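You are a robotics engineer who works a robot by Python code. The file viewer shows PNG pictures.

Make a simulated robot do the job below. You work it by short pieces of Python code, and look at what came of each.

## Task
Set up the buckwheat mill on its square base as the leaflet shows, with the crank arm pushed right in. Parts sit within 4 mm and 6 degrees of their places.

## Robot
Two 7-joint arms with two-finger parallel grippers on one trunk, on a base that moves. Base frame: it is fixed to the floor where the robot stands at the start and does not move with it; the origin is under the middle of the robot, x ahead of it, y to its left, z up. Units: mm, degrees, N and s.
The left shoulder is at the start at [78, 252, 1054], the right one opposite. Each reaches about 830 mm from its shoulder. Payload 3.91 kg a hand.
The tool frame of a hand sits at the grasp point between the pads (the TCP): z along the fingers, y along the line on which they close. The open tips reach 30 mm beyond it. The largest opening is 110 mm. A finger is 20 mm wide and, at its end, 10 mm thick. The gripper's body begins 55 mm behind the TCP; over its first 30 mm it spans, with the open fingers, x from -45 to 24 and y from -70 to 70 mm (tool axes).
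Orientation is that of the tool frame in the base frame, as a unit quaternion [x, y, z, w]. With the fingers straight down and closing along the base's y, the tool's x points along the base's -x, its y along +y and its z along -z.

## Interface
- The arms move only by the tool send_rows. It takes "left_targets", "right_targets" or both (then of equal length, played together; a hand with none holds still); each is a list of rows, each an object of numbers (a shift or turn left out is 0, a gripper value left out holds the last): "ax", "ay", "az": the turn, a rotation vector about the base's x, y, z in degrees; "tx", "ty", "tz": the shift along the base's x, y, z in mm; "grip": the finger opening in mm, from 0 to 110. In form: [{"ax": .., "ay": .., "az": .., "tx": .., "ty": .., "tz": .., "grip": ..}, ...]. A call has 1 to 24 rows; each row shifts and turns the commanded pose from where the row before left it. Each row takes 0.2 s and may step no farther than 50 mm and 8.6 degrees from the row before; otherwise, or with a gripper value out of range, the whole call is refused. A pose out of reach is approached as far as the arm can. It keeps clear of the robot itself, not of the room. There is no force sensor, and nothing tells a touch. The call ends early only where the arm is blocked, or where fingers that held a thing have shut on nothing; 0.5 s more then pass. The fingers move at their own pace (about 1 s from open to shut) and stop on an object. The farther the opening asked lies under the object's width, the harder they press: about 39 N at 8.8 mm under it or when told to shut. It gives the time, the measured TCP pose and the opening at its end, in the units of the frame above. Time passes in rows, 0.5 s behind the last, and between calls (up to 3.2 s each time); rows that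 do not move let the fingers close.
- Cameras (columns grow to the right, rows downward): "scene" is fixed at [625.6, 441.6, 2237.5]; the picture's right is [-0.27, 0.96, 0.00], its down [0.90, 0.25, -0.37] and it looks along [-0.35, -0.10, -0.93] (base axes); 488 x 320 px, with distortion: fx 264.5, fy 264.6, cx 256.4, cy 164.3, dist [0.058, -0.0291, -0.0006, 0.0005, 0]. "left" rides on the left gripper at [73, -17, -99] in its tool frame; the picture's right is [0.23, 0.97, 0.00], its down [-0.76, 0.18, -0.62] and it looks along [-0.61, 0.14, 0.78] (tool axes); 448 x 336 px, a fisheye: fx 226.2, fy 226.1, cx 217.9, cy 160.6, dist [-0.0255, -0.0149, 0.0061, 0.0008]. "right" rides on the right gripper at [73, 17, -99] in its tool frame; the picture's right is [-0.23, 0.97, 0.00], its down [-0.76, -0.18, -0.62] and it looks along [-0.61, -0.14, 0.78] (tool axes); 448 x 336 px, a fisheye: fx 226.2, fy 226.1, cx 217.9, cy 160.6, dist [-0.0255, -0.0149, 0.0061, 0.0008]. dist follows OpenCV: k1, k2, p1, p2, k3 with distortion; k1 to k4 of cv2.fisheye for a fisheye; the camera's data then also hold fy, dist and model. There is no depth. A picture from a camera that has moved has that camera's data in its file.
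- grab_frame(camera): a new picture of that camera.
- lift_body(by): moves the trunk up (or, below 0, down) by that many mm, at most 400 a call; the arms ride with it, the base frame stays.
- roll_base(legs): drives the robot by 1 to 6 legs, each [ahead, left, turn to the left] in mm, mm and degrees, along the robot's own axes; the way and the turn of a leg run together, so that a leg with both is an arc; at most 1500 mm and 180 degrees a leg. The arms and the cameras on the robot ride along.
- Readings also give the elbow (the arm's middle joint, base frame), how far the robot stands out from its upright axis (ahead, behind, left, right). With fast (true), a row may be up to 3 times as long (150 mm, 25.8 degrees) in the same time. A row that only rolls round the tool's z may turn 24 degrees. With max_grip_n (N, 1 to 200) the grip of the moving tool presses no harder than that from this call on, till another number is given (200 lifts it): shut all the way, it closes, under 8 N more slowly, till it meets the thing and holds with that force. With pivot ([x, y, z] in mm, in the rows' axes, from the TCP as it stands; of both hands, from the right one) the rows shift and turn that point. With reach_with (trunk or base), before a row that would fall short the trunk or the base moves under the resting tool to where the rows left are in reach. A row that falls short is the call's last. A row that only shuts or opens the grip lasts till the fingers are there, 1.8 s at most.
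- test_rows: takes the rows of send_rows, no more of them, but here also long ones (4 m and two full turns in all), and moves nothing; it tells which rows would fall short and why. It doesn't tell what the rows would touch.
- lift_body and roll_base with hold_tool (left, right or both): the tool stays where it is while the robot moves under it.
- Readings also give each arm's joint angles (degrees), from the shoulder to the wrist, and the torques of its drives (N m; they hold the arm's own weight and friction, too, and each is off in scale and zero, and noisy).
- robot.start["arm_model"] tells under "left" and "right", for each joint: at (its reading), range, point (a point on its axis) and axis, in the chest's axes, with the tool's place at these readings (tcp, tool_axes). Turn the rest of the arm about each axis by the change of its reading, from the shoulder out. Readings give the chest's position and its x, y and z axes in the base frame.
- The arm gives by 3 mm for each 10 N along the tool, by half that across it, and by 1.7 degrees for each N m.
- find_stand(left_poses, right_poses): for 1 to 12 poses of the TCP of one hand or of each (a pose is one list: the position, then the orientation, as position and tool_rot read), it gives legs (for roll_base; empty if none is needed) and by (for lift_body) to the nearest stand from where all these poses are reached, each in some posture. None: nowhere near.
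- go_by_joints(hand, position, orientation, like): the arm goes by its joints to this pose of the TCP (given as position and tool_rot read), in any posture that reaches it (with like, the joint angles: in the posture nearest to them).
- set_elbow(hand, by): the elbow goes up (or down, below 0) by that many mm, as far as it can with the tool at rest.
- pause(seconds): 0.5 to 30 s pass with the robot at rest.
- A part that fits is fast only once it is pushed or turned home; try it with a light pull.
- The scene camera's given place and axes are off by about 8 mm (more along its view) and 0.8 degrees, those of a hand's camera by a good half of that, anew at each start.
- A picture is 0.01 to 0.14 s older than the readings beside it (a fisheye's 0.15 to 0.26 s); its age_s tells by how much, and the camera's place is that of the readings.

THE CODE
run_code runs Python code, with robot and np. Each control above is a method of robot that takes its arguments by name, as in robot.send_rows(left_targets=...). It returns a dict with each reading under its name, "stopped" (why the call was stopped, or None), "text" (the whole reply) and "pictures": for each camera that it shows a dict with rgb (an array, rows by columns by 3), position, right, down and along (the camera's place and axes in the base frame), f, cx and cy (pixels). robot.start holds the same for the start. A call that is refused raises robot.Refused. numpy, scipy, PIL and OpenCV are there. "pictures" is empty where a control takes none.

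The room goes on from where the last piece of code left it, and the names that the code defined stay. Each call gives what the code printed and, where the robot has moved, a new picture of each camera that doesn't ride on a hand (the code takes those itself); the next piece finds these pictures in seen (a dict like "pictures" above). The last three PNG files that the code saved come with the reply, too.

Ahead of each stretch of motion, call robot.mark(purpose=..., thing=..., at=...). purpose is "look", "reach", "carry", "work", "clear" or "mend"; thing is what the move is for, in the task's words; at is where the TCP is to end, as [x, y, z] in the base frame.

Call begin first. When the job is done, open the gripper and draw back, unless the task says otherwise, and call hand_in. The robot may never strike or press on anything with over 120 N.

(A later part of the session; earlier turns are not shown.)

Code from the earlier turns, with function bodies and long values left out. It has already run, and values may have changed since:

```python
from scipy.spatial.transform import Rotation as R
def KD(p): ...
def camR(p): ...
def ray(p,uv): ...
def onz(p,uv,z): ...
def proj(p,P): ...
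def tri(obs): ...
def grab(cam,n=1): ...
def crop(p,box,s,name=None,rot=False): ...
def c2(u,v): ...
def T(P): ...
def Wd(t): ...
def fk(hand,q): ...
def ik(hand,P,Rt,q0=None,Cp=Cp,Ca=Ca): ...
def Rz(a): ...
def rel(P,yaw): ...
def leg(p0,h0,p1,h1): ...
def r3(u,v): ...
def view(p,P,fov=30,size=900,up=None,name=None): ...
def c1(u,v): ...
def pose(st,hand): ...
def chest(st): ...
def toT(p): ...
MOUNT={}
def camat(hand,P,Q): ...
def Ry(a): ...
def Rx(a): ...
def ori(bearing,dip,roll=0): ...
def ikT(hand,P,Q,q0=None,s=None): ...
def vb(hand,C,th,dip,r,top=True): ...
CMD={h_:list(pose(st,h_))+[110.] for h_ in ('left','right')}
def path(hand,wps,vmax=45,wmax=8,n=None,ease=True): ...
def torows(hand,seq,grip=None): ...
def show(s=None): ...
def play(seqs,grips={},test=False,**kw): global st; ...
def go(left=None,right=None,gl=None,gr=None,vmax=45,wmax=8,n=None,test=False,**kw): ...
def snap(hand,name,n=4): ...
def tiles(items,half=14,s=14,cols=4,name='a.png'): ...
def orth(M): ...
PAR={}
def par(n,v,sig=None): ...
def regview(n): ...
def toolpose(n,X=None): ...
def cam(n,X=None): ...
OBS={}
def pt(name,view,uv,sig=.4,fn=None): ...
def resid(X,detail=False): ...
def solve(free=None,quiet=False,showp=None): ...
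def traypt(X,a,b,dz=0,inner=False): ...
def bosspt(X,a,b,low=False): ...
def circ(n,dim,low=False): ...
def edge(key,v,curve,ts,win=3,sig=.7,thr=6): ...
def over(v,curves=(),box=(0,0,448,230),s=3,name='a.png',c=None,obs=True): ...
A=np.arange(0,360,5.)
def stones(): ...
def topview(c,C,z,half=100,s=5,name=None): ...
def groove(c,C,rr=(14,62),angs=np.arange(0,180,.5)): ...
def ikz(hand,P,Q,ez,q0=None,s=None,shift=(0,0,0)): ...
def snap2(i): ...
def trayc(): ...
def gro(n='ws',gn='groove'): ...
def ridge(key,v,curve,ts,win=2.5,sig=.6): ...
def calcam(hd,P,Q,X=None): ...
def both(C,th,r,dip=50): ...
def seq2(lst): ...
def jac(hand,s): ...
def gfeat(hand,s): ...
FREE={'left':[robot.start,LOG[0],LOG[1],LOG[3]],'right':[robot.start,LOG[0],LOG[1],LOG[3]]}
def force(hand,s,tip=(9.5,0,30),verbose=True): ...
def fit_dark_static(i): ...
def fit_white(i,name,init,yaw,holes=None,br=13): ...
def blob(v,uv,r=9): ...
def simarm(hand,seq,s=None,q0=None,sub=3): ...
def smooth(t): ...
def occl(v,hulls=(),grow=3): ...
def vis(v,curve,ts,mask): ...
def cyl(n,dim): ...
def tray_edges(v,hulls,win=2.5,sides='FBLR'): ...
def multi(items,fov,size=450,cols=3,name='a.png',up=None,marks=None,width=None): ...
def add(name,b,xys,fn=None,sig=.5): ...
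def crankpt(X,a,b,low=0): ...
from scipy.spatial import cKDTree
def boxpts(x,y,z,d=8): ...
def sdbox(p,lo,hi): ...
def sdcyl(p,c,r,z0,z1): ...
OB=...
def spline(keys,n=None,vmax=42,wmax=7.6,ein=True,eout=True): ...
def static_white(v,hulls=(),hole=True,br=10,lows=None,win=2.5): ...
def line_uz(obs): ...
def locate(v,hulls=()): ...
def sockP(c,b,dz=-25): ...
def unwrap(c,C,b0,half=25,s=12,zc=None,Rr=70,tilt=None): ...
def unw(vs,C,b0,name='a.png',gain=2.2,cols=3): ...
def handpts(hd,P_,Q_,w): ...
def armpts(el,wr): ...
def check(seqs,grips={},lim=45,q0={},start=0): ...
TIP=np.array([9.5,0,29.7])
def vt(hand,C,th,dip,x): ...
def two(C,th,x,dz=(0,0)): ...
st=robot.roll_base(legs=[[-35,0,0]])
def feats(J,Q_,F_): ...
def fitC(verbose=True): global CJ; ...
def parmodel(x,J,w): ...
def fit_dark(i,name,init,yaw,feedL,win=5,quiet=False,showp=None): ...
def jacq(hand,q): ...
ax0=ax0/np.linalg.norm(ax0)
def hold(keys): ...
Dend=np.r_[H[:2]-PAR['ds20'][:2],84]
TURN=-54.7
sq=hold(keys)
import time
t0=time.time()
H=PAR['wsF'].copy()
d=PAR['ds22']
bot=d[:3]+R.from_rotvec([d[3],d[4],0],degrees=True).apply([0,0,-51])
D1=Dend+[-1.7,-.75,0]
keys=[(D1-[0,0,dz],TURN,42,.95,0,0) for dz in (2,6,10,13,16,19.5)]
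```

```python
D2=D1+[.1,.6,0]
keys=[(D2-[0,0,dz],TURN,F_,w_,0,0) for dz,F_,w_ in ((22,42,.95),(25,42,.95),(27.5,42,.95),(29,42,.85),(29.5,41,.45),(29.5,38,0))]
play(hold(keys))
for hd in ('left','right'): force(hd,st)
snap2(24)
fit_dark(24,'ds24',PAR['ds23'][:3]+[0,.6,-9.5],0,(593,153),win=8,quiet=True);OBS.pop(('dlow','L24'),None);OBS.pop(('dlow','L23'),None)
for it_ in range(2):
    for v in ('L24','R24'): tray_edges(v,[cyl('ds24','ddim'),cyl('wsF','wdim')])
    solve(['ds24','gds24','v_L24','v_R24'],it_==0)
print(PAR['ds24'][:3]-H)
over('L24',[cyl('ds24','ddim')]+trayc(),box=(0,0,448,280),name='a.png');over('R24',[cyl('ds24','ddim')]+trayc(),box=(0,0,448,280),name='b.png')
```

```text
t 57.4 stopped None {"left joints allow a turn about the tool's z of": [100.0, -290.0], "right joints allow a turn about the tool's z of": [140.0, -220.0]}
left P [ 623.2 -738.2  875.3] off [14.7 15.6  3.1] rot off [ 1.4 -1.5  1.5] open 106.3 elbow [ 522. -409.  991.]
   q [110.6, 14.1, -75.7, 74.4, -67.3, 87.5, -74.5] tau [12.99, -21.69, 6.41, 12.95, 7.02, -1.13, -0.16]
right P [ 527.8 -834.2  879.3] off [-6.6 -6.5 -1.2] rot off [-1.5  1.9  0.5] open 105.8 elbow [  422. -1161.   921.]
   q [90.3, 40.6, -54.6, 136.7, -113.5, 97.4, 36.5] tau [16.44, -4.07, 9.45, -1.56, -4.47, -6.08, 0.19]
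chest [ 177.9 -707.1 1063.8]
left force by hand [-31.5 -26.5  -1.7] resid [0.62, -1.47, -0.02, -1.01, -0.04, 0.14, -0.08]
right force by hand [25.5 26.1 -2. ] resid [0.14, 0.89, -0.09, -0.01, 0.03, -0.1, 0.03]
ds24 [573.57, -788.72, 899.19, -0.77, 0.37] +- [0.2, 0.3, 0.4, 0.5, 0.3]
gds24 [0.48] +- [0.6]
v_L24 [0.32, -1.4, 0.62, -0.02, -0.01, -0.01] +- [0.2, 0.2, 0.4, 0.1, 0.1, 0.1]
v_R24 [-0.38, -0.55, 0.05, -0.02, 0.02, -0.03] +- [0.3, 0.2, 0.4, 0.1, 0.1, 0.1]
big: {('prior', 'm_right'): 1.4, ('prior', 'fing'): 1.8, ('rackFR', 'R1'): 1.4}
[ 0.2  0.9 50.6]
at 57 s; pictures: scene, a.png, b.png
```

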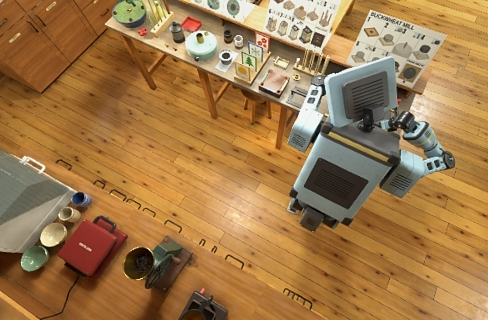

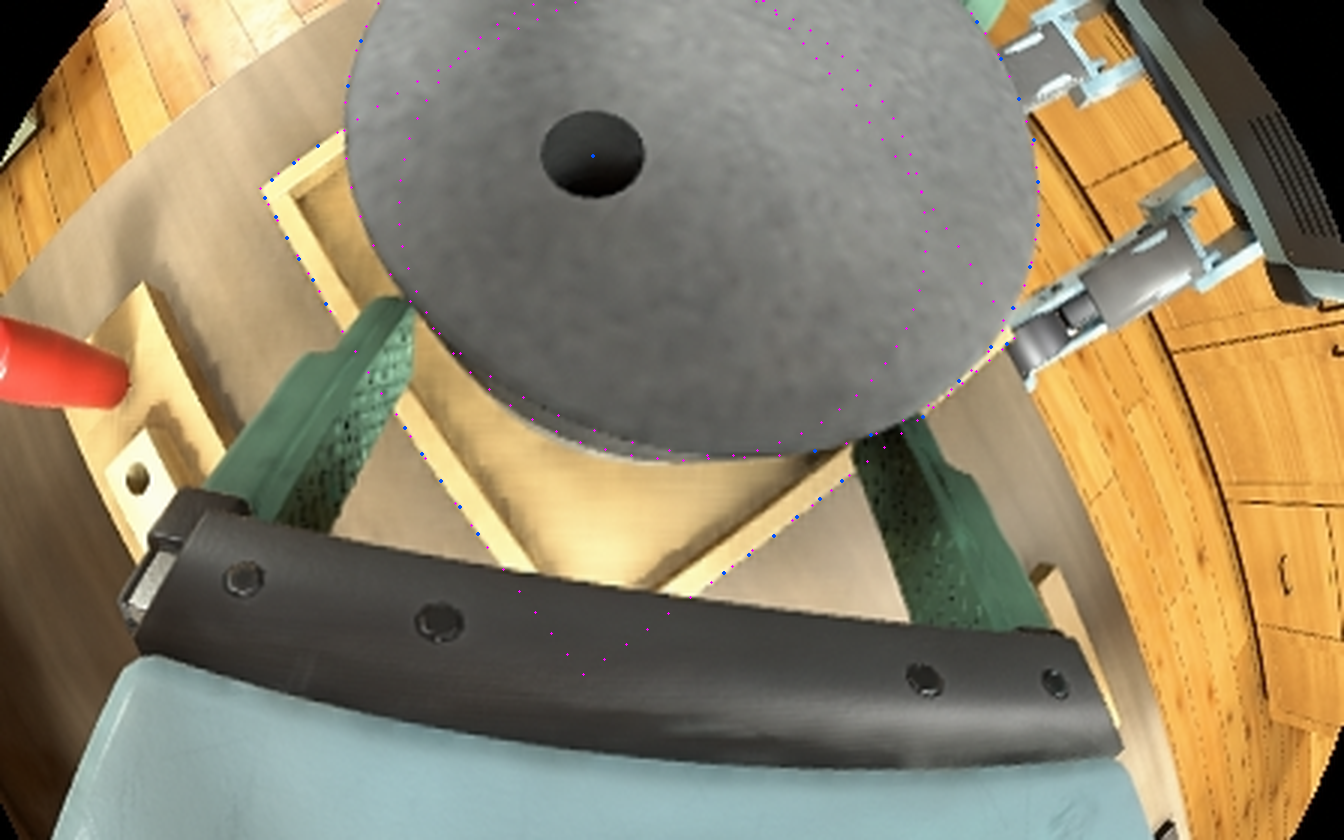

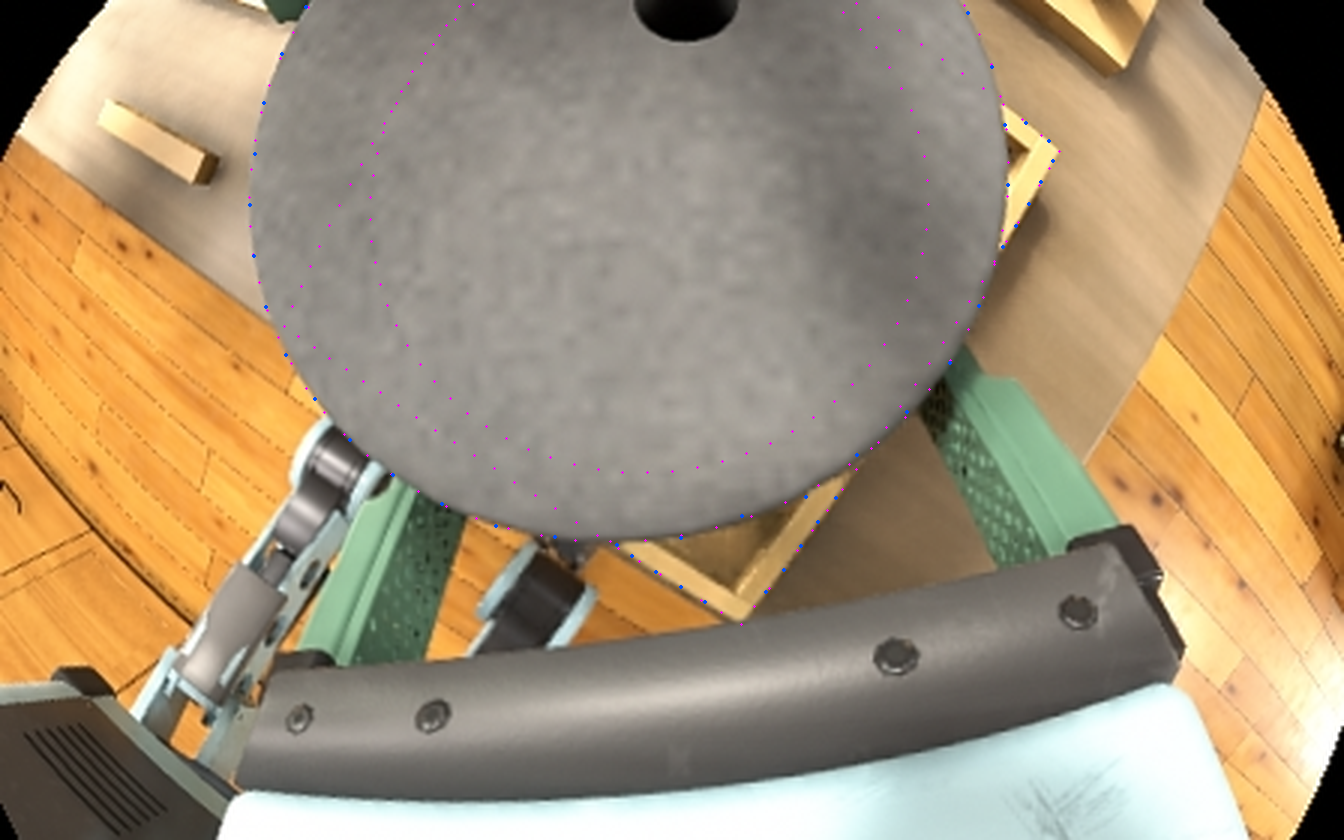

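```python
OB.pop('pinset',None);OB['mill']=lambda p:sdcyl(p,(573.4,-789.3),70,795,900);OB.pop('white',None)
keys=[(D2-[0,0,29.3],TURN,F_,0,0,0) for F_ in (26,12,0)]
rel_=hold(keys);axn=Rz(TURN).apply(ax0*[1,1,0])
for hd,sg in (('left',1),('right',-1)):
    P_,Q_=rel_[hd][-1];rel_[hd]+=[(P_+axn*sg*o+[0,0,dz],Q_) for o,dz in ((6,2),(10,22),(11,50),(11,68))]
qe=check(rel_,{'left':110,'right':110},start=3)
SK=np.array([503.4,-789.6,876.5])
Qc=ori(90.3,90,180);Pc=np.array([753.5,-806,828.])
for b,dip,cp in ((-78,28,(462,-635,975)),(-82,28,(458,-635,975)),(-86,28,(452,-640,975)),(-90,28,(445,-645,975)),(-95,28,(435,-650,975)),(-105,28,(420,-660,975))):
    Ql=ori(b,dip,180);Pl=np.array(cp)-Ql.apply(MOUNT['left'][0])
    print(b,Pl,'socket px',proj(calcam('left',Pl,Ql),[SK,SK-[10,0,0]]).round().tolist(),'frontal',np.degrees(np.arctan2(SK[0]-cp[0],cp[1]-SK[1])).round())
    lk=[rel_['left'][-1],(np.array([570,-660,935.]),ori((b-136)/2,42,180)),(Pl,Ql)]
    rk=[rel_['right'][-1],(np.array([670,-822,945.]),ori(78,84,180)),(np.array([735,-808,915.]),Qc),(Pc+[-2,0,38],Qc)]
    n=max(len(spline(lk)),len(spline(rk)));sq={'left':spline(lk,n),'right':spline(rk,n)}
    check(sq,{'right':50,'left':110},q0=qe)
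    print(n,'to right hand at insertion',min(cKDTree(handpts('left',Pl,Ql,110)).query(handpts('right',np.array([u_,-789.6,901]),ori(0,90,180),24))[0].min() for u_ in (425,450,480)))
```

```text
left end q [117.  13. -73.  73. -63.  93. -72.] elbow [ 529. -412. 1027.] max j4,j6 [74.8 92.8] ik err 0.0
right end q [  99.   39.  -48.  137. -101.  104.   41.] elbow [  443. -1157.   961.] max j4,j6 [138.4 104.2] ik err 0.0
{('left', 'tray'): (41, 3), ('left', 'mill'): (2, 3), ('right', 'tray'): (44, 3), ('right', 'mill'): (5, 3), 'hands': (76, 3)}
-78 [ 456.4 -690.5  864.1] socket px [[201.0, 23.0], [213.0, 26.0]] frontal 15.0
left end q [  85.   50.  -75.  142. -129.   38.   14.] elbow [ 396. -224.  913.] max j4,j6 [141.7  89.9] ik err 12.1
right end q [ 112.   11.  -69.   61. -108.  101.  -45.] elbow [  518. -1001.  1004.] max j4,j6 [133.  109.8] ik err 0.0
{('left', 'tray'): (36, 9), ('left', 'mill'): (21, 0), ('right', 'shelf'): (14, 9), ('right', 'leaflet'): (16, 9), ('right', 'rack'): (40, 9), ('right', 'crank'): (27, 9), ('right', 'handle'): (41, 7.5), ('right', 'mill'): (14, 0.5), 'hands': (83, 0.5)}
10 to right hand at insertion 37.66658424909686
-82 [ 448.6 -690.   864.1] socket px [[183.0, 20.0], [195.0, 23.0]] frontal 16.0
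left end q [  86.   50.  -76.  141. -121.   36.    7.] elbow [ 397. -222.  919.] max j4,j6 [140.7  89.7] ik err 14.5
right end q [ 112.   11.  -69.   61. -109.  102.  -45.] elbow [  518. -1001.  1004.] max j4,j6 [132.5 109.6] ik err 0.0
{('left', 'tray'): (36, 8), ('left', 'mill'): (18, 5.5), ('right', 'shelf'): (14, 8), ('right', 'leaflet'): (16, 8), ('right', 'rack'): (40, 8), ('right', 'crank'): (27, 8), ('right', 'handle'): (41, 6.5), ('right', 'mill'): (12, 4.5), 'hands': (83, 0.5)}
9 to right hand at insertion 44.15740798688051
-86 [ 438.7 -694.2  864.1] socket px [[160.0, 21.0], [172.0, 23.0]] frontal 19.0
left end q [  87.   49.  -77.  140. -115.   35.    0.] elbow [ 402. -225.  920.] max j4,j6 [140.  90.] ik err 15.0
right end q [ 112.   11.  -69.   61. -109.  102.  -45.] elbow [  518. -1001.  1004.] max j4,j6 [132.5 109.6] ik err 0.0
{('left', 'tray'): (36, 8), ('left', 'mill'): (14, 5.5), ('right', 'shelf'): (14, 8), ('right', 'leaflet'): (16, 8), ('right', 'rack'): (40, 8), ('right', 'crank'): (27, 8), ('right', 'handle'): (41, 6.5), ('right', 'mill'): (12, 4.5), 'hands': (83, 0.5)}
9 to right hand at insertion 48.065305807231645
-90 [ 428.  -698.1  864.1] socket px [[136.0, 25.0], [148.0, 26.0]] frontal 22.0
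left end q [  88.   49.  -78.  140. -110.   35.   -5.] elbow [ 405. -228.  920.] max j4,j6 [139.8  90. ] ik err 14.5
right end q [ 112.   11.  -69.   61. -109.  102.  -45.] elbow [  518. -1001.  1004.] max j4,j6 [132.5 109.6] ik err 0.0
{('left', 'tray'): (36, 8), ('left', 'mill'): (11, 5.5), ('right', 'shelf'): (14, 8), ('right', 'leaflet'): (16, 8), ('right', 'rack'): (40, 8), ('right', 'crank'): (27, 8), ('right', 'handle'): (41, 6.5), ('right', 'mill'): (12, 4.5), 'hands': (84, 0.5)}
9 to right hand at insertion 40.21969621460089
-95 [ 413.4 -701.5  864.1] socket px [[106.0, 32.0], [117.0, 31.0]] frontal 26.0
left end q [  88.   49.  -78.  143. -109.   37.   -7.] elbow [ 405. -228.  919.] max j4,j6 [142.8  90. ] ik err 0.0
right end q [ 112.   11.  -69.   61. -109.  102.  -45.] elbow [  518. -1001.  1004.] max j4,j6 [132.5 109.6] ik err 0.0
{('left', 'tray'): (36, 8), ('left', 'mill'): (10, 5), ('right', 'shelf'): (14, 8), ('right', 'leaflet'): (16, 8), ('right', 'rack'): (40, 8), ('right', 'crank'): (27, 8), ('right', 'handle'): (41, 6.5), ('right', 'mill'): (12, 4.5), 'hands': (85, 0)}
9 to right hand at insertion 31.842278644924995
-105 [ 389.8 -706.9  864.1] socket px [[53.0, 55.0], [64.0, 53.0]] frontal 33.0
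left end q [ 89.  46. -78. 141. -96.  39. -21.] elbow [ 414. -239.  917.] max j4,j6 [141.3  89.9] ik err 0.0
right end q [ 112.   11.  -69.   61. -109.  102.  -45.] elbow [  518. -1001.  1004.] max j4,j6 [132.5 109.6] ik err 0.0
{('left', 'mill'): (8, 4.5), ('right', 'shelf'): (14, 8), ('right', 'leaflet'): (16, 8), ('right', 'rack'): (40, 8), ('right', 'crank'): (27, 8), ('right', 'handle'): (41, 6.5), ('right', 'mill'): (12, 4.5), 'hands': (86, 3)}
9 to right hand at insertion 18.36196861055541
at 57 s; pictures: none, as the robot has not moved
```

```python
Ql=ori(-100,26,180);Pl=np.array((452,-635,972))-Ql.apply(MOUNT['left'][0])
print(Pl,proj(calcam('left',Pl,Ql),[SK,SK-[10,0,0],SK-[50,0,0],SK+[-45,0,30]]).round().tolist())
lk=[rel_['left'][-1],(np.array([560,-650,935.]),ori(-118,40,180)),(np.array([470,-660,885.]),ori(-105,29,180)),(Pl,Ql)]
rk=[rel_['right'][-1],(np.array([680,-820,950.]),ori(80,85,180)),(np.array([738,-808,915.]),Qc),(Pc+[-2,0,38],Qc)]
n=max(len(spline(lk)),len(spline(rk)))+1;sq={'left':spline(lk,n),'right':spline(rk,n)}
check(sq,{'right':50,'left':110},q0=qe)
print(n,'to right hand at insertion',min(cKDTree(handpts('left',Pl,Ql,110)).query(handpts('right',np.array([u_,-789.6,901]),ori(0,90,180),24))[0].min() for u_ in (425,450,480)))
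r=play(rel_,{'left':110,'right':110},test=True)
if 'every row is in reach' in r['text']:
    robot.mark(purpose='clear',thing='dark upper millstone',at=Wd(rel_['right'][-1][0]).tolist())
    play(rel_,{'left':110,'right':110})
    for hd in FREE: FREE[hd].append(st)
    snap2(25)
    over('L25',[cyl('ds24','ddim')]+trayc(),box=(0,0,448,280),name='a.png');over('R25',[cyl('ds24','ddim')]+trayc(),box=(0,0,448,280),name='b.png')
    r=play(sq,{'right':50},test=True)
```

```text
[ 425.4 -688.2  863. ] [[113.0, 29.0], [124.0, 28.0], [174.0, 28.0], [171.0, -5.0]]
left end q [ 87.  51. -76. 138. -90.  36. -28.] elbow [ 395. -218.  923.] max j4,j6 [138.3  90.5] ik err 0.0
right end q [ 112.   11.  -69.   61. -108.  101.  -45.] elbow [  518. -1001.  1004.] max j4,j6 [132.8 110.2] ik err 0.0
{('left', 'tray'): (36, 9), ('left', 'mill'): (16, 5), ('right', 'shelf'): (14, 9), ('right', 'leaflet'): (16, 9), ('right', 'rack'): (40, 9), ('right', 'crank'): (27, 9), ('right', 'handle'): (42, 7.5), ('right', 'mill'): (16, 0), 'hands': (86, 0)}
10 to right hand at insertion 39.23162442318184
every row is in reach
t 59.2 stopped None {"left joints allow a turn about the tool's z of": [100.0, -280.0], "right joints allow a turn about the tool's z of": [130.0, -210.0]}
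left P [ 629.1 -731.8  941.3] off [ 0.1  2.3 -0.5] rot off [-0.  -0.2  0.2] open 110.1 elbow [ 529. -410. 1028.]
   q [116.4, 13.9, -72.9, 73.1, -63.6, 92.6, -72.1] tau [19.85, 0.62, 8.17, 1.9, 0.57, -0.29, 0.02]
right P [ 519.  -842.7  944.8] off [ 0.9 -0.1 -1.6] rot off [-0.3 -0.1 -0.1] open 110.3 elbow [  440. -1170.   983.]
   q [102.8, 41.6, -53.6, 136.9, -100.2, 99.9, 41.6] tau [12.55, 1.24, 5.71, 0.81, -0.52, -0.11, 0.18]
chest [ 176.7 -707.8 1065.8]
every row is in reach
at 59 s; pictures: scene, a.png, b.png
```

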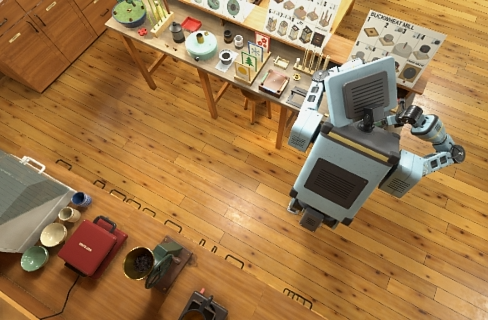

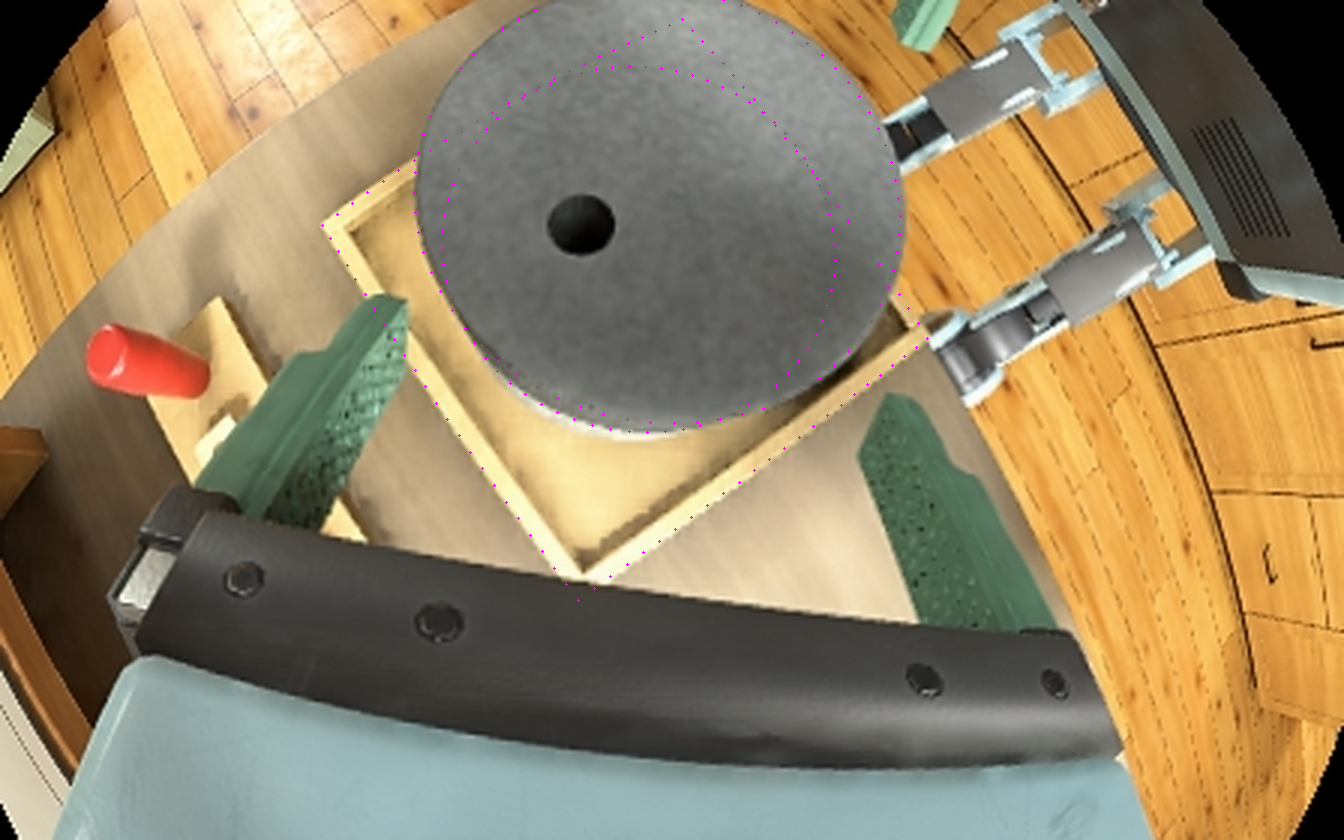

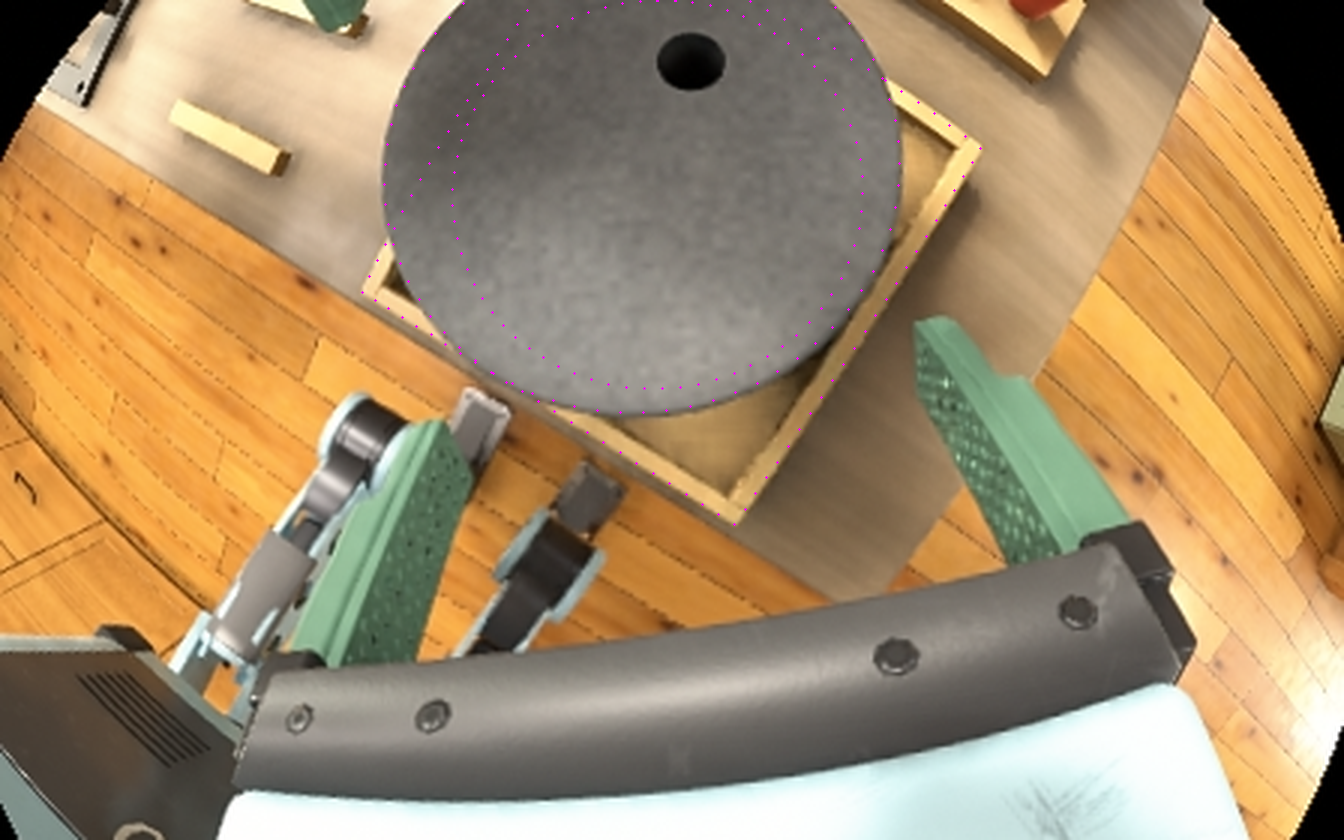

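```python
robot.mark(purpose='reach',thing='crank arm',at=Wd(Pc).tolist())
play(sq,{'right':50})
for hd in FREE: force(hd,st);FREE[hd].append(st)
snap2(26)
def crankc(X=None):
    X=X or PAR;t=np.linspace(-1,1,21)
    return np.vstack([crankpt(X,a,b) for a in (-1,1) for b in t]+[crankpt(X,a,b) for b in (-1,1) for a in t[::4]])
over('L26',[cyl('ds24','ddim')]+trayc(),box=(0,0,448,240),name='a.png');over('R26',[crankc()]+trayc(),box=(0,0,448,280),name='b.png')
bk=multi([('L26',SK),('R26',(753.5,-745,808))],0,size=700,cols=2,width=60,name='c.png')
```

```text
t 61.7 stopped None {"left joints allow a turn about the tool's z of": [140.0, -200.0], "right joints allow a turn about the tool's z of": [220.0, -120.0]}
left P [ 426.1 -685.6  863.4] off [0.7 2.6 0.4] rot off [-0.1 -0.1 -0.3] open 110.1 elbow [ 392. -217.  926.]
   q [86.5, 51.7, -75.1, 138.3, -89.0, 36.4, -29.4] tau [10.61, 3.29, 6.36, 3.57, 0.21, -0.82, 0.02]
right P [ 752.  -804.3  864.3] off [ 0.5  1.7 -1.7] rot off [ 0.1 -0.2  0. ] open 50.4 elbow [  519. -1007.  1029.]
   q [117.9, 12.2, -80.3, 60.9, -98.5, 95.0, -43.6] tau [20.02, 0.86, 6.69, 2.59, -0.37, 0.03, 0.21]
chest [ 178.3 -708.6 1063.6]
left force by hand [ 0.1 -0.7  0. ] resid [0.26, -0.42, 0.22, -0.0, -0.01, 0.09, 0.05]
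right force by hand [ 0.4 -0.1 -0.1] resid [-0.19, 0.24, 0.14, 0.3, -0.01, -0.01, 0.04]
at 62 s; pictures: scene, a.png, b.png, c.png
```

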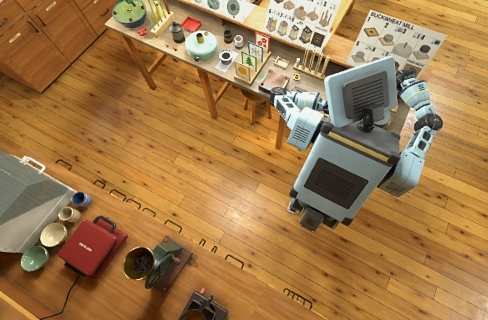

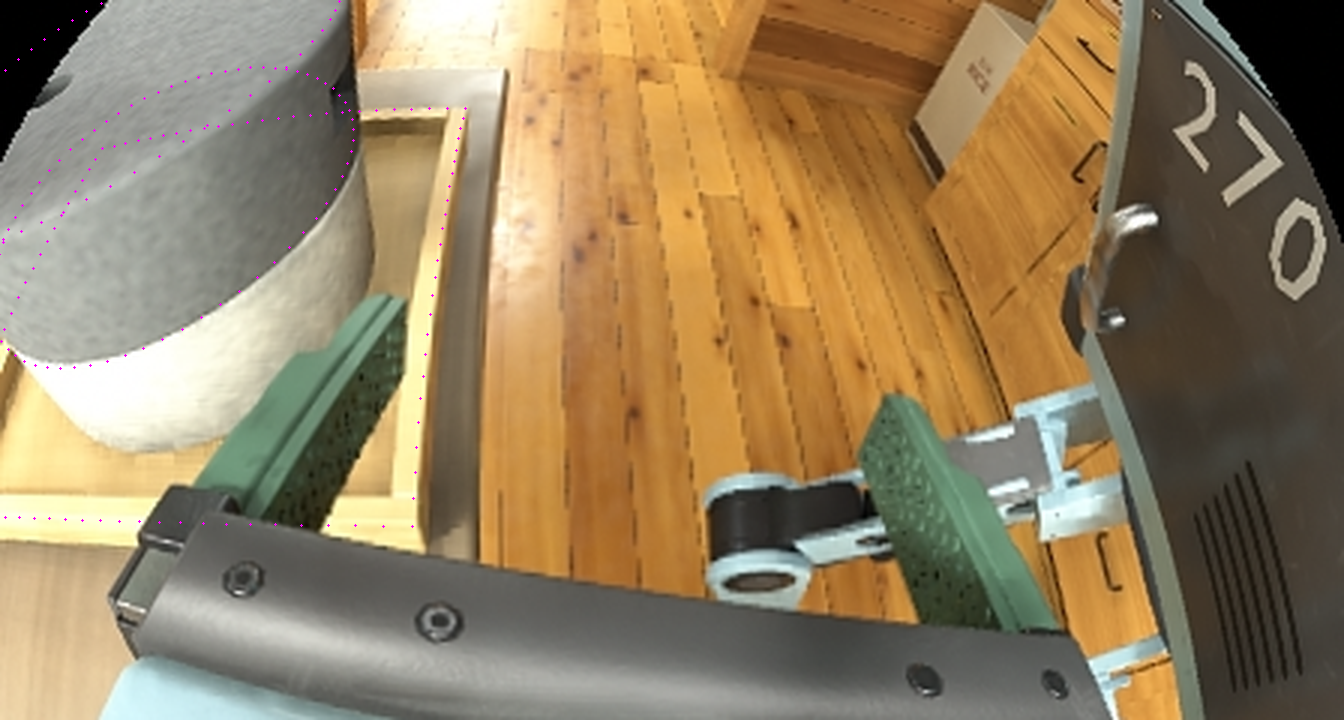

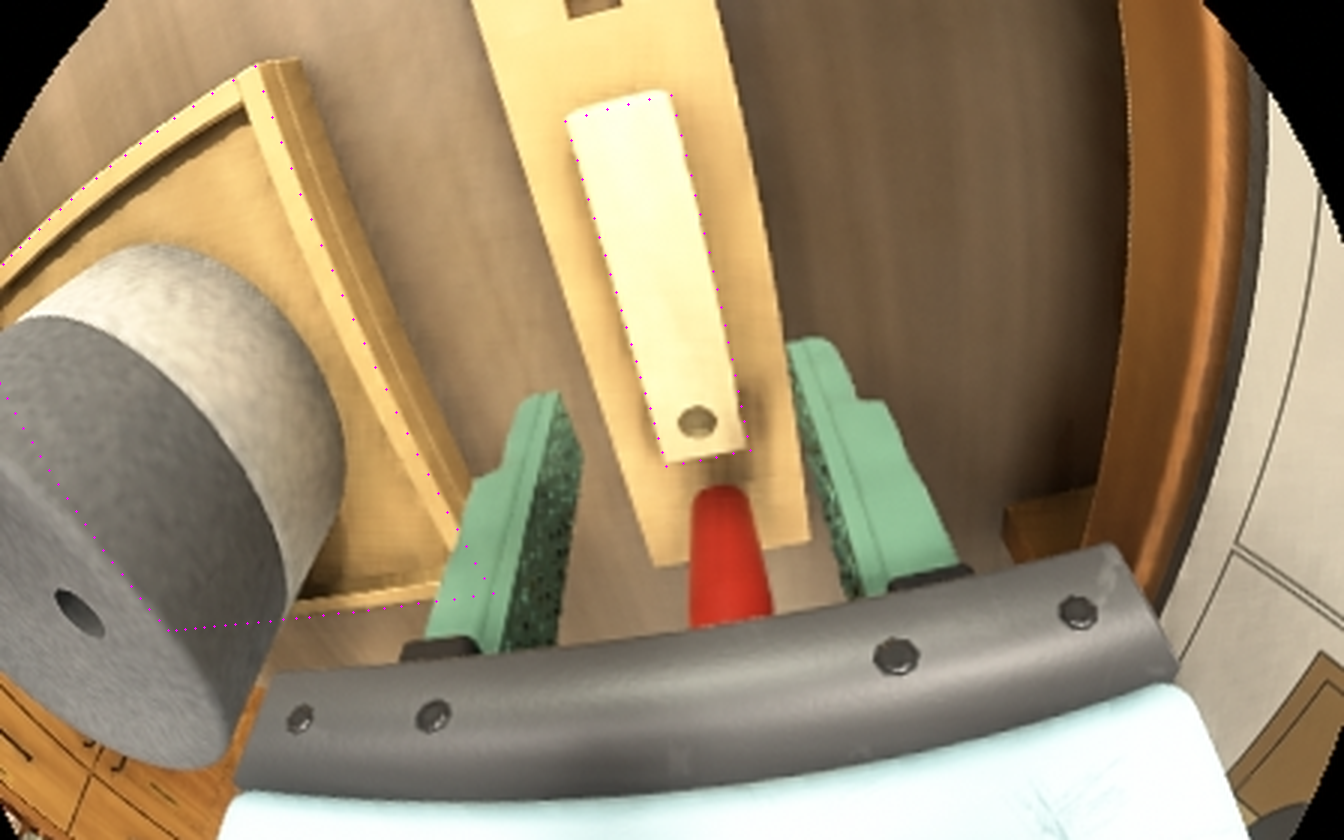

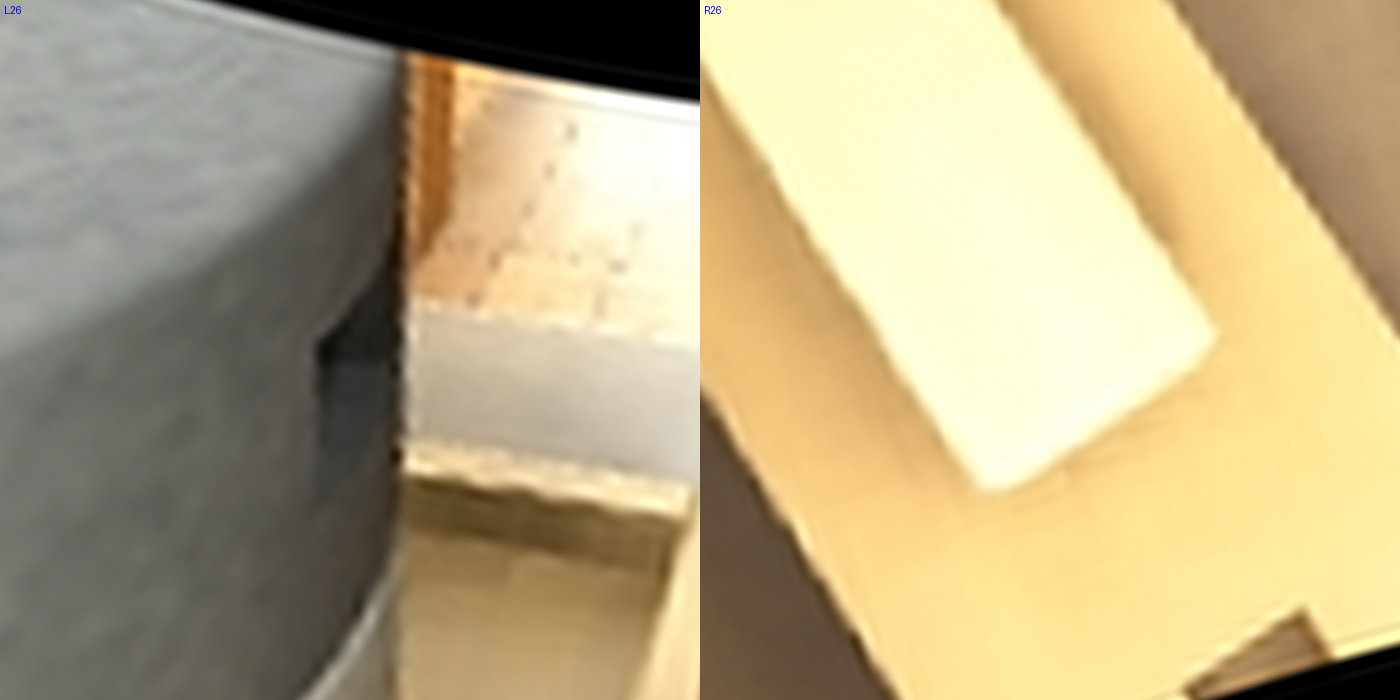

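```python
par('dsF',PAR['ds24'][:3]);par('gdsF',[.4],[5])
def feF(X):
    fo=X['feed']-X['ds'];return (X['dsF']+Rz(X['gdsF'][0]).apply([np.hypot(*fo[:2]),0,fo[2]]))[None]
pt('feed','L25',blob('L25',np.array([581,224])/3,15),.25,feF);pt('feed','R25',blob('R25',np.array([691,61])/3,15),.25,feF);pt('feed','R26',np.array([80,613])/3-.33,.6,feF)
def cedge(a): return lambda X,t:X['crank'][:3]+Rz(X['crank'][3]).apply(np.c_[0*t+a*X['cdim'][0],t*X['cdim'][1],0*t])
pt('chole','R26',blob('R26',np.array([697,421])/3,9),.3)
for it_ in range(2):
    w=3 if it_==0 else 2
    edge('dtop','L25',circ('dsF','ddim'),np.arange(-290,-20,12),w);edge('dtop','R25',circ('dsF','ddim'),np.arange(0,360,12),w)
    edge('dlow','L26',circ('dsF','ddim',True),np.arange(70,185,10),w);edge('dlow','R26',circ('dsF','ddim',True),np.arange(-30,70,10),w)
    edge('wlow','R26',circ('wsF','wdim',True),np.arange(-30,70,10),w);edge('wlow','L26',circ('wsF','wdim',True),np.arange(75,115,8),w)
    for v in ('L25','R25'): tray_edges(v,[cyl('dsF','ddim'),cyl('wsF','wdim')])
    tray_edges('L26',[np.vstack([cyl('dsF','ddim'),cyl('wsF','wdim')])],sides='R');tray_edges('R26',[np.vstack([cyl('dsF','ddim'),cyl('wsF','wdim')])],sides='LR')
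    for a in (-1,1): edge('cedge%d'%a,'R26',cedge(a),np.linspace(-.85,.85,9),w,.4)
    solve(['dsF','gdsF','crank','cdim','chole','v_L25','v_R25','v_L26','v_R26'],it_==0)
def sockc(X=None):
    X=X or PAR;t=np.linspace(-1,1,9);y=np.r_[t,t,t*0-1,t*0+1]*12.5;z=np.r_[t*0-1,t*0+1,t,t]*8.2-22.7
    return X['dsF']+Rz(X['gdsF'][0]).apply(np.c_[-np.sqrt(4900-y*y),y,z])
bk=multi([('L26',SK),('R26',(753.5,-790,808))],0,size=700,cols=2,width=80,name='c.png',marks=np.vstack([sockc(),crankc()]))
Pt,Qt=toolpose('R26');print('tool',Pt,Pt-CMD['right'][0],(Qt*Qc.inv()).as_rotvec(degrees=True))
```

```text
dsF [572.61, -789.15, 899.25] +- [0.2, 0.2, 0.3]
gdsF [0.32] +- [0.4]
crank [753.24, -788.84, 810.87, 0.12] +- [0.2, 0.2, 0.3, 0.1]
cdim [12.11, 50.08, 12.4] +- [0.1, 0.2, 0.6]
chole [753.3, -826.67, 811.6] +- [0.3, 0.2, 0.4]
v_L25 [-0.17, -0.59, -2.84, 0.02, -0.02, -0.0] +- [0.2, 0.2, 0.4, 0.1, 0.1, 0.1]
v_R25 [-0.27, 0.52, -1.8, 0.0, -0.0, -0.0] +- [0.2, 0.2, 0.4, 0.1, 0.1, 0.1]
v_L26 [0.95, 0.83, 0.24, 0.01, 0.0, 0.04] +- [0.5, 0.5, 0.6, 0.1, 0.1, 0.1]
v_R26 [0.17, -0.78, 0.62, -0.07, 0.02, 0.04] +- [0.2, 0.3, 0.3, 0.1, 0.1, 0.1]
big: {('prior', 'm_right'): 1.4, ('prior', 'fing'): 1.8, ('prior', 'v_L25'): 1.7, ('rackFR', 'R1'): 1.4}
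tool [ 752.4 -805.3  864.6] [ 0.9  0.7 -1.4] [ 0.1 -0.2  0.1]
at 62 s; pictures: c.png
```

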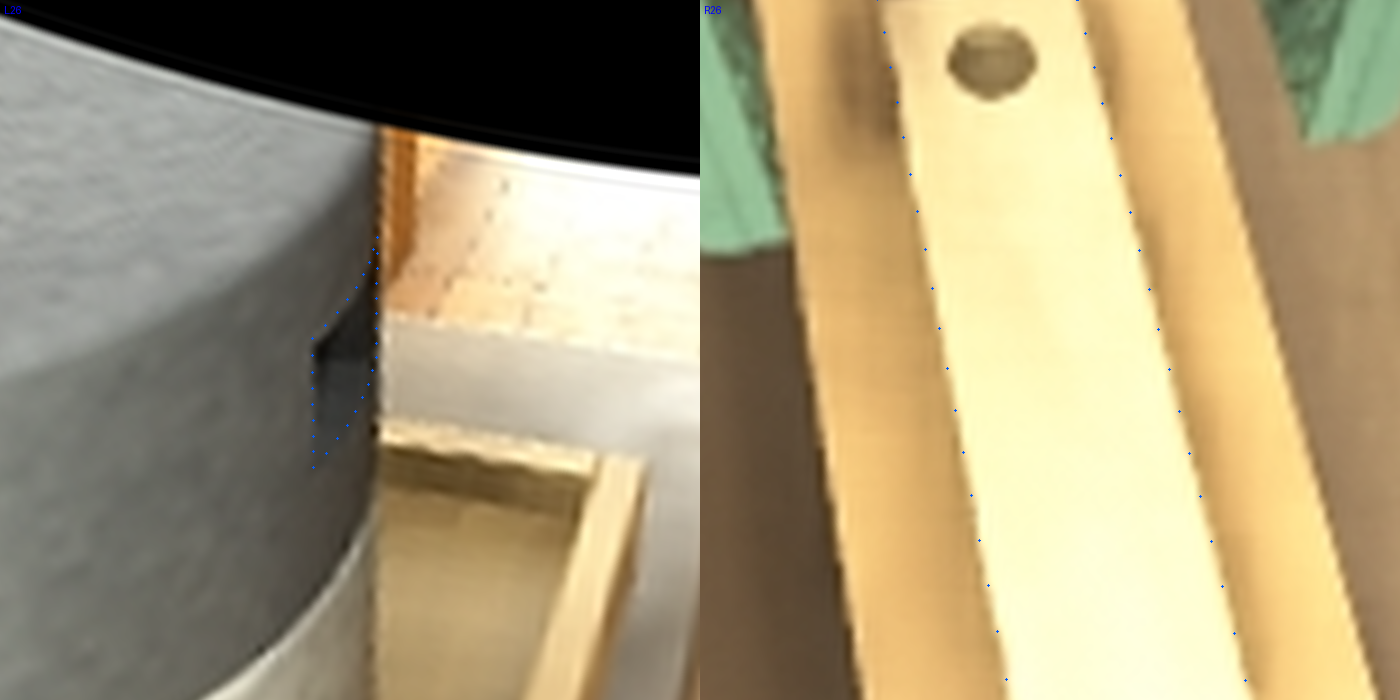

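```python
Qc2=ori(90.05,90,180);Pg=np.array([753.25,-806,827.8])-(Pt-CMD['right'][0])
P0=CMD['right'][0].copy()
rs=[(np.r_[Pg[:2],P0[2]+(Pg[2]-P0[2])*f],Qc2) for f in (.35,.75,1,1)]
play({'right':rs},{'right':[44,38,38,0]})
force('right',st)
snap('right','R27');regview('R27')
pt('chole','R27',blob('R27',proj(cam('R27'),PAR['chole']),10),.3)
for it_ in range(2):
    tray_edges('R27',[np.vstack([cyl('dsF','ddim'),cyl('wsF','wdim')])],sides='LR');edge('dlow','R27',circ('dsF','ddim',True),np.arange(-30,70,10),3)
    for a in (-1,1): edge('cedge%d'%a,'R27',cedge(a),np.linspace(0,.85,7),3,.4)
    solve(['v_R27'],it_==0)
Pt,Qt=toolpose('R27');print('tool',Pt)
over('R27',[crankc()]+trayc(),box=(0,0,448,280),name='b.png')
```

```text
t 63.1 stopped None {"right joints allow a turn about the tool's z of": [220.0, -120.0]}
left P [ 426.5 -685.7  863.6] off [1.1 2.4 0.6] rot off [-0.1 -0.1 -0.3] open 110.1 elbow [ 392. -218.  926.]
   q [86.6, 51.6, -75.0, 138.2, -88.9, 36.5, -29.4] tau [10.23, 3.68, 6.13, 3.4, 0.19, -0.92, -0.1]
right P [ 753.  -805.7  827.1] off [ 0.6  1.1 -2.1] rot off [ 0.1 -0.2 -0.1] open 23.4 elbow [  516. -1009.  1013.]
   q [114.8, 12.2, -81.6, 60.2, -100.2, 91.7, -43.6] tau [20.67, -0.2, 6.47, 2.56, -0.31, 0.12, 0.18]
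chest [ 178.3 -708.7 1063.5]
right force by hand [-0.1  0.   0.6] resid [0.25, -0.57, -0.21, -0.05, -0.04, 0.04, 0.01]
v_R27 [0.71, 0.2, 0.11, 0.02, 0.05, 0.04] +- [0.1, 0.2, 0.2, 0.1, 0.1, 0.1]
big: {('prior', 'm_right'): 1.4, ('prior', 'fing'): 1.8, ('prior', 'v_L25'): 1.7, ('rackFR', 'R1'): 1.4, ('chole', 'R27'): 4.0}
tool [ 753.1 -805.2  826.8]
at 63 s; pictures: scene, b.png
```

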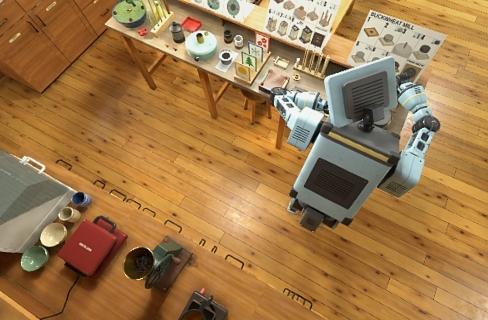

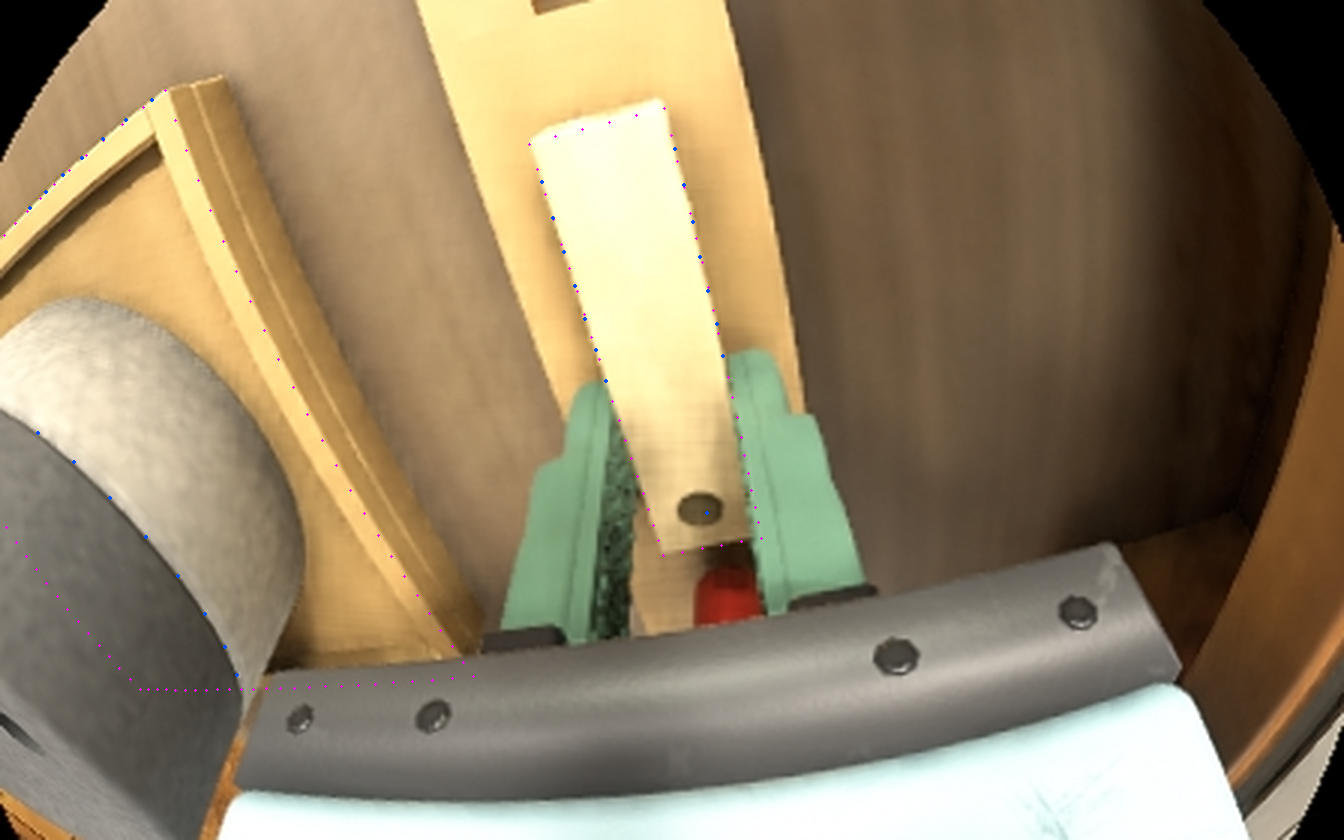

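```python
pt('chole','R27',np.array([700,508])/3-.33,.3);solve(['v_R27'],True);Pt,Qt=toolpose('R27')
CRH=(Qt.inv().apply(PAR['crank'][:3]-Pt),Qt.inv()*Rz(PAR['crank'][3]));print('crank in tool',CRH[0],CRH[1].as_matrix().round(3).tolist())
OB.pop('crank')
yaw=PAR['gdsF'][0];dsF=PAR['dsF'];ad=Rz(yaw).apply([1,0,0.])
Qi=Rz(yaw-90)*CRH[1].inv()
def crank_tcp(gap): return dsF+[0,0,-22.7+7.5]-ad*(70+gap+51.5)-Qi.apply(CRH[0])
Ppre=crank_tcp(8);print(Ppre,(Qi*ori(0,90,180).inv()).as_rotvec(degrees=True))
P0,Q0=CMD['right'][:2]
rs=[(P0+[0,0,10],Q0)]+spline([(P0+[0,0,10],Q0),(np.array([742,-804,885.]),Q0),(np.array([690,-802,948.]),ori(76,90,180)),(np.array([520,-794,952.]),ori(22,90,180)),(np.array([432,-790,942.]),ori(3,90,180)),(Ppre+[-3,0,18],Qi),(Ppre,Qi)],ein=False)
check({'right':rs})
cp=boxpts((-12,12),(-50,51.5),(-16,0),4)
print([ (min((round(f(P_+Q_.apply(CRH[0]+CRH[1].apply(cp))).min()),k) for k,f in OB.items())) for P_,Q_ in rs])
r=play({'right':rs},test=True)
```

```text
crank in tool [16.8 -0.  16.4] [[0.003, 1.0, 0.002], [1.0, -0.003, 0.004], [0.004, 0.002, -1.0]]
[ 426.3 -789.9  900.4] [-0.2 -0.1  0.1]
right end q [118.  26. -78. 137. -85. 100. 110.] elbow [  501. -1083.  1036.] max j4,j6 [136.6 106.2] ik err 0.0
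{('right', 'table'): (29, 0), ('right', 'shelf'): (11, 0), ('right', 'leaflet'): (9, 0), ('right', 'rack'): (13, 0), ('right', 'handle'): (25, 0), ('right', 'mill'): (20, 5), 'hands': (65, 15)}
[(11, 'rack'), (20, 'handle'), (29, 'handle'), (43, 'mill'), (23, 'mill'), (18, 'mill'), (18, 'mill'), (19, 'mill'), (19, 'mill'), (19, 'mill'), (19, 'mill'), (19, 'mill'), (17, 'mill'), (12, 'mill'), (12, 'mill'), (9, 'mill')]
every row is in reach
at 63 s; pictures: scene
```

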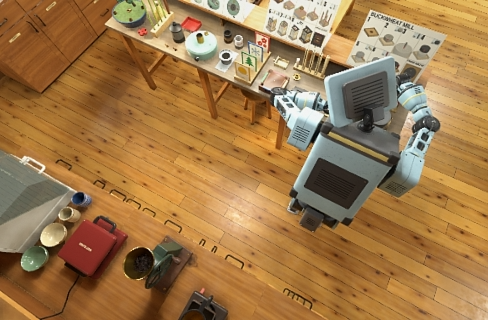

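```python
rs=[(P0+[-1,0,10],Q0)]+spline([(P0+[-1,0,10],Q0),(np.array([742,-804,890.]),Q0),(np.array([695,-802,952.]),ori(77,90,180)),(np.array([520,-794,956.]),ori(24,90,180)),(np.array([425,-790,945.]),ori(3,90,180)),(Ppre+[-5,0,18],Qi),(Ppre,Qi)],ein=False)
r=play({'right':rs},test=True)
if 'every row is in reach' in r['text']:
    robot.mark(purpose='carry',thing='crank arm into the upper stone',at=Wd(crank_tcp(-45)).tolist())
    play({'right':rs});force('right',st);FREE['right'].append(st)
    snap2(28)
    def held(v):
        P_,Q_=toolpose(v);t=np.linspace(-1,1,21)
        l=np.vstack([np.c_[0*t+a*12,t*50,0*t+z] for a in (-1,1) for z in (0,-15)]+[np.c_[t[::2]*12,0*t[::2]+50,0*t[::2]]])
        return P_+Q_.apply(CRH[0]+CRH[1].apply(l))
    over('L28',[held('R28'),sockc()],box=(0,0,448,200),name='a.png');over('R28',[held('R28'),circ('dsF','ddim')(PAR,A)]+trayc(),box=(0,0,448,240),name='b.png')
    bk=multi([('L28',SK-[8,0,0]),('R28',SK-[8,0,0])],0,size=700,cols=2,width=70,name='c.png',marks=sockc())
```

```text
every row is in reach
t 66.8 stopped None {"right joints allow a turn about the tool's z of": [60.0, -280.0]}
left P [ 426.4 -685.7  863.6] off [1.  2.4 0.6] rot off [-0.1 -0.1 -0.3] open 110.1 elbow [ 392. -218.  926.]
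   q [86.6, 51.6, -75.0, 138.3, -88.9, 36.6, -29.3] tau [10.49, 3.89, 6.67, 3.48, 0.16, -0.93, -0.01]
right P [ 425.8 -787.9  899.5] off [-0.5  2.  -0.9] rot off [-0.  -0.   0.3] open 23.1 elbow [  498. -1088.  1089.]
   q [128.8, 26.7, -87.6, 136.5, -82.7, 89.9, 108.5] tau [13.2, 0.57, 6.47, 0.74, -0.25, 0.22, 0.13]
chest [ 178.3 -708.6 1063.3]
right force by hand [ 0.2 -0.6  1.7] resid [0.25, -0.46, -0.07, 0.28, -0.02, 0.03, -0.05]
at 67 s; pictures: scene, a.png, b.png, c.png
```

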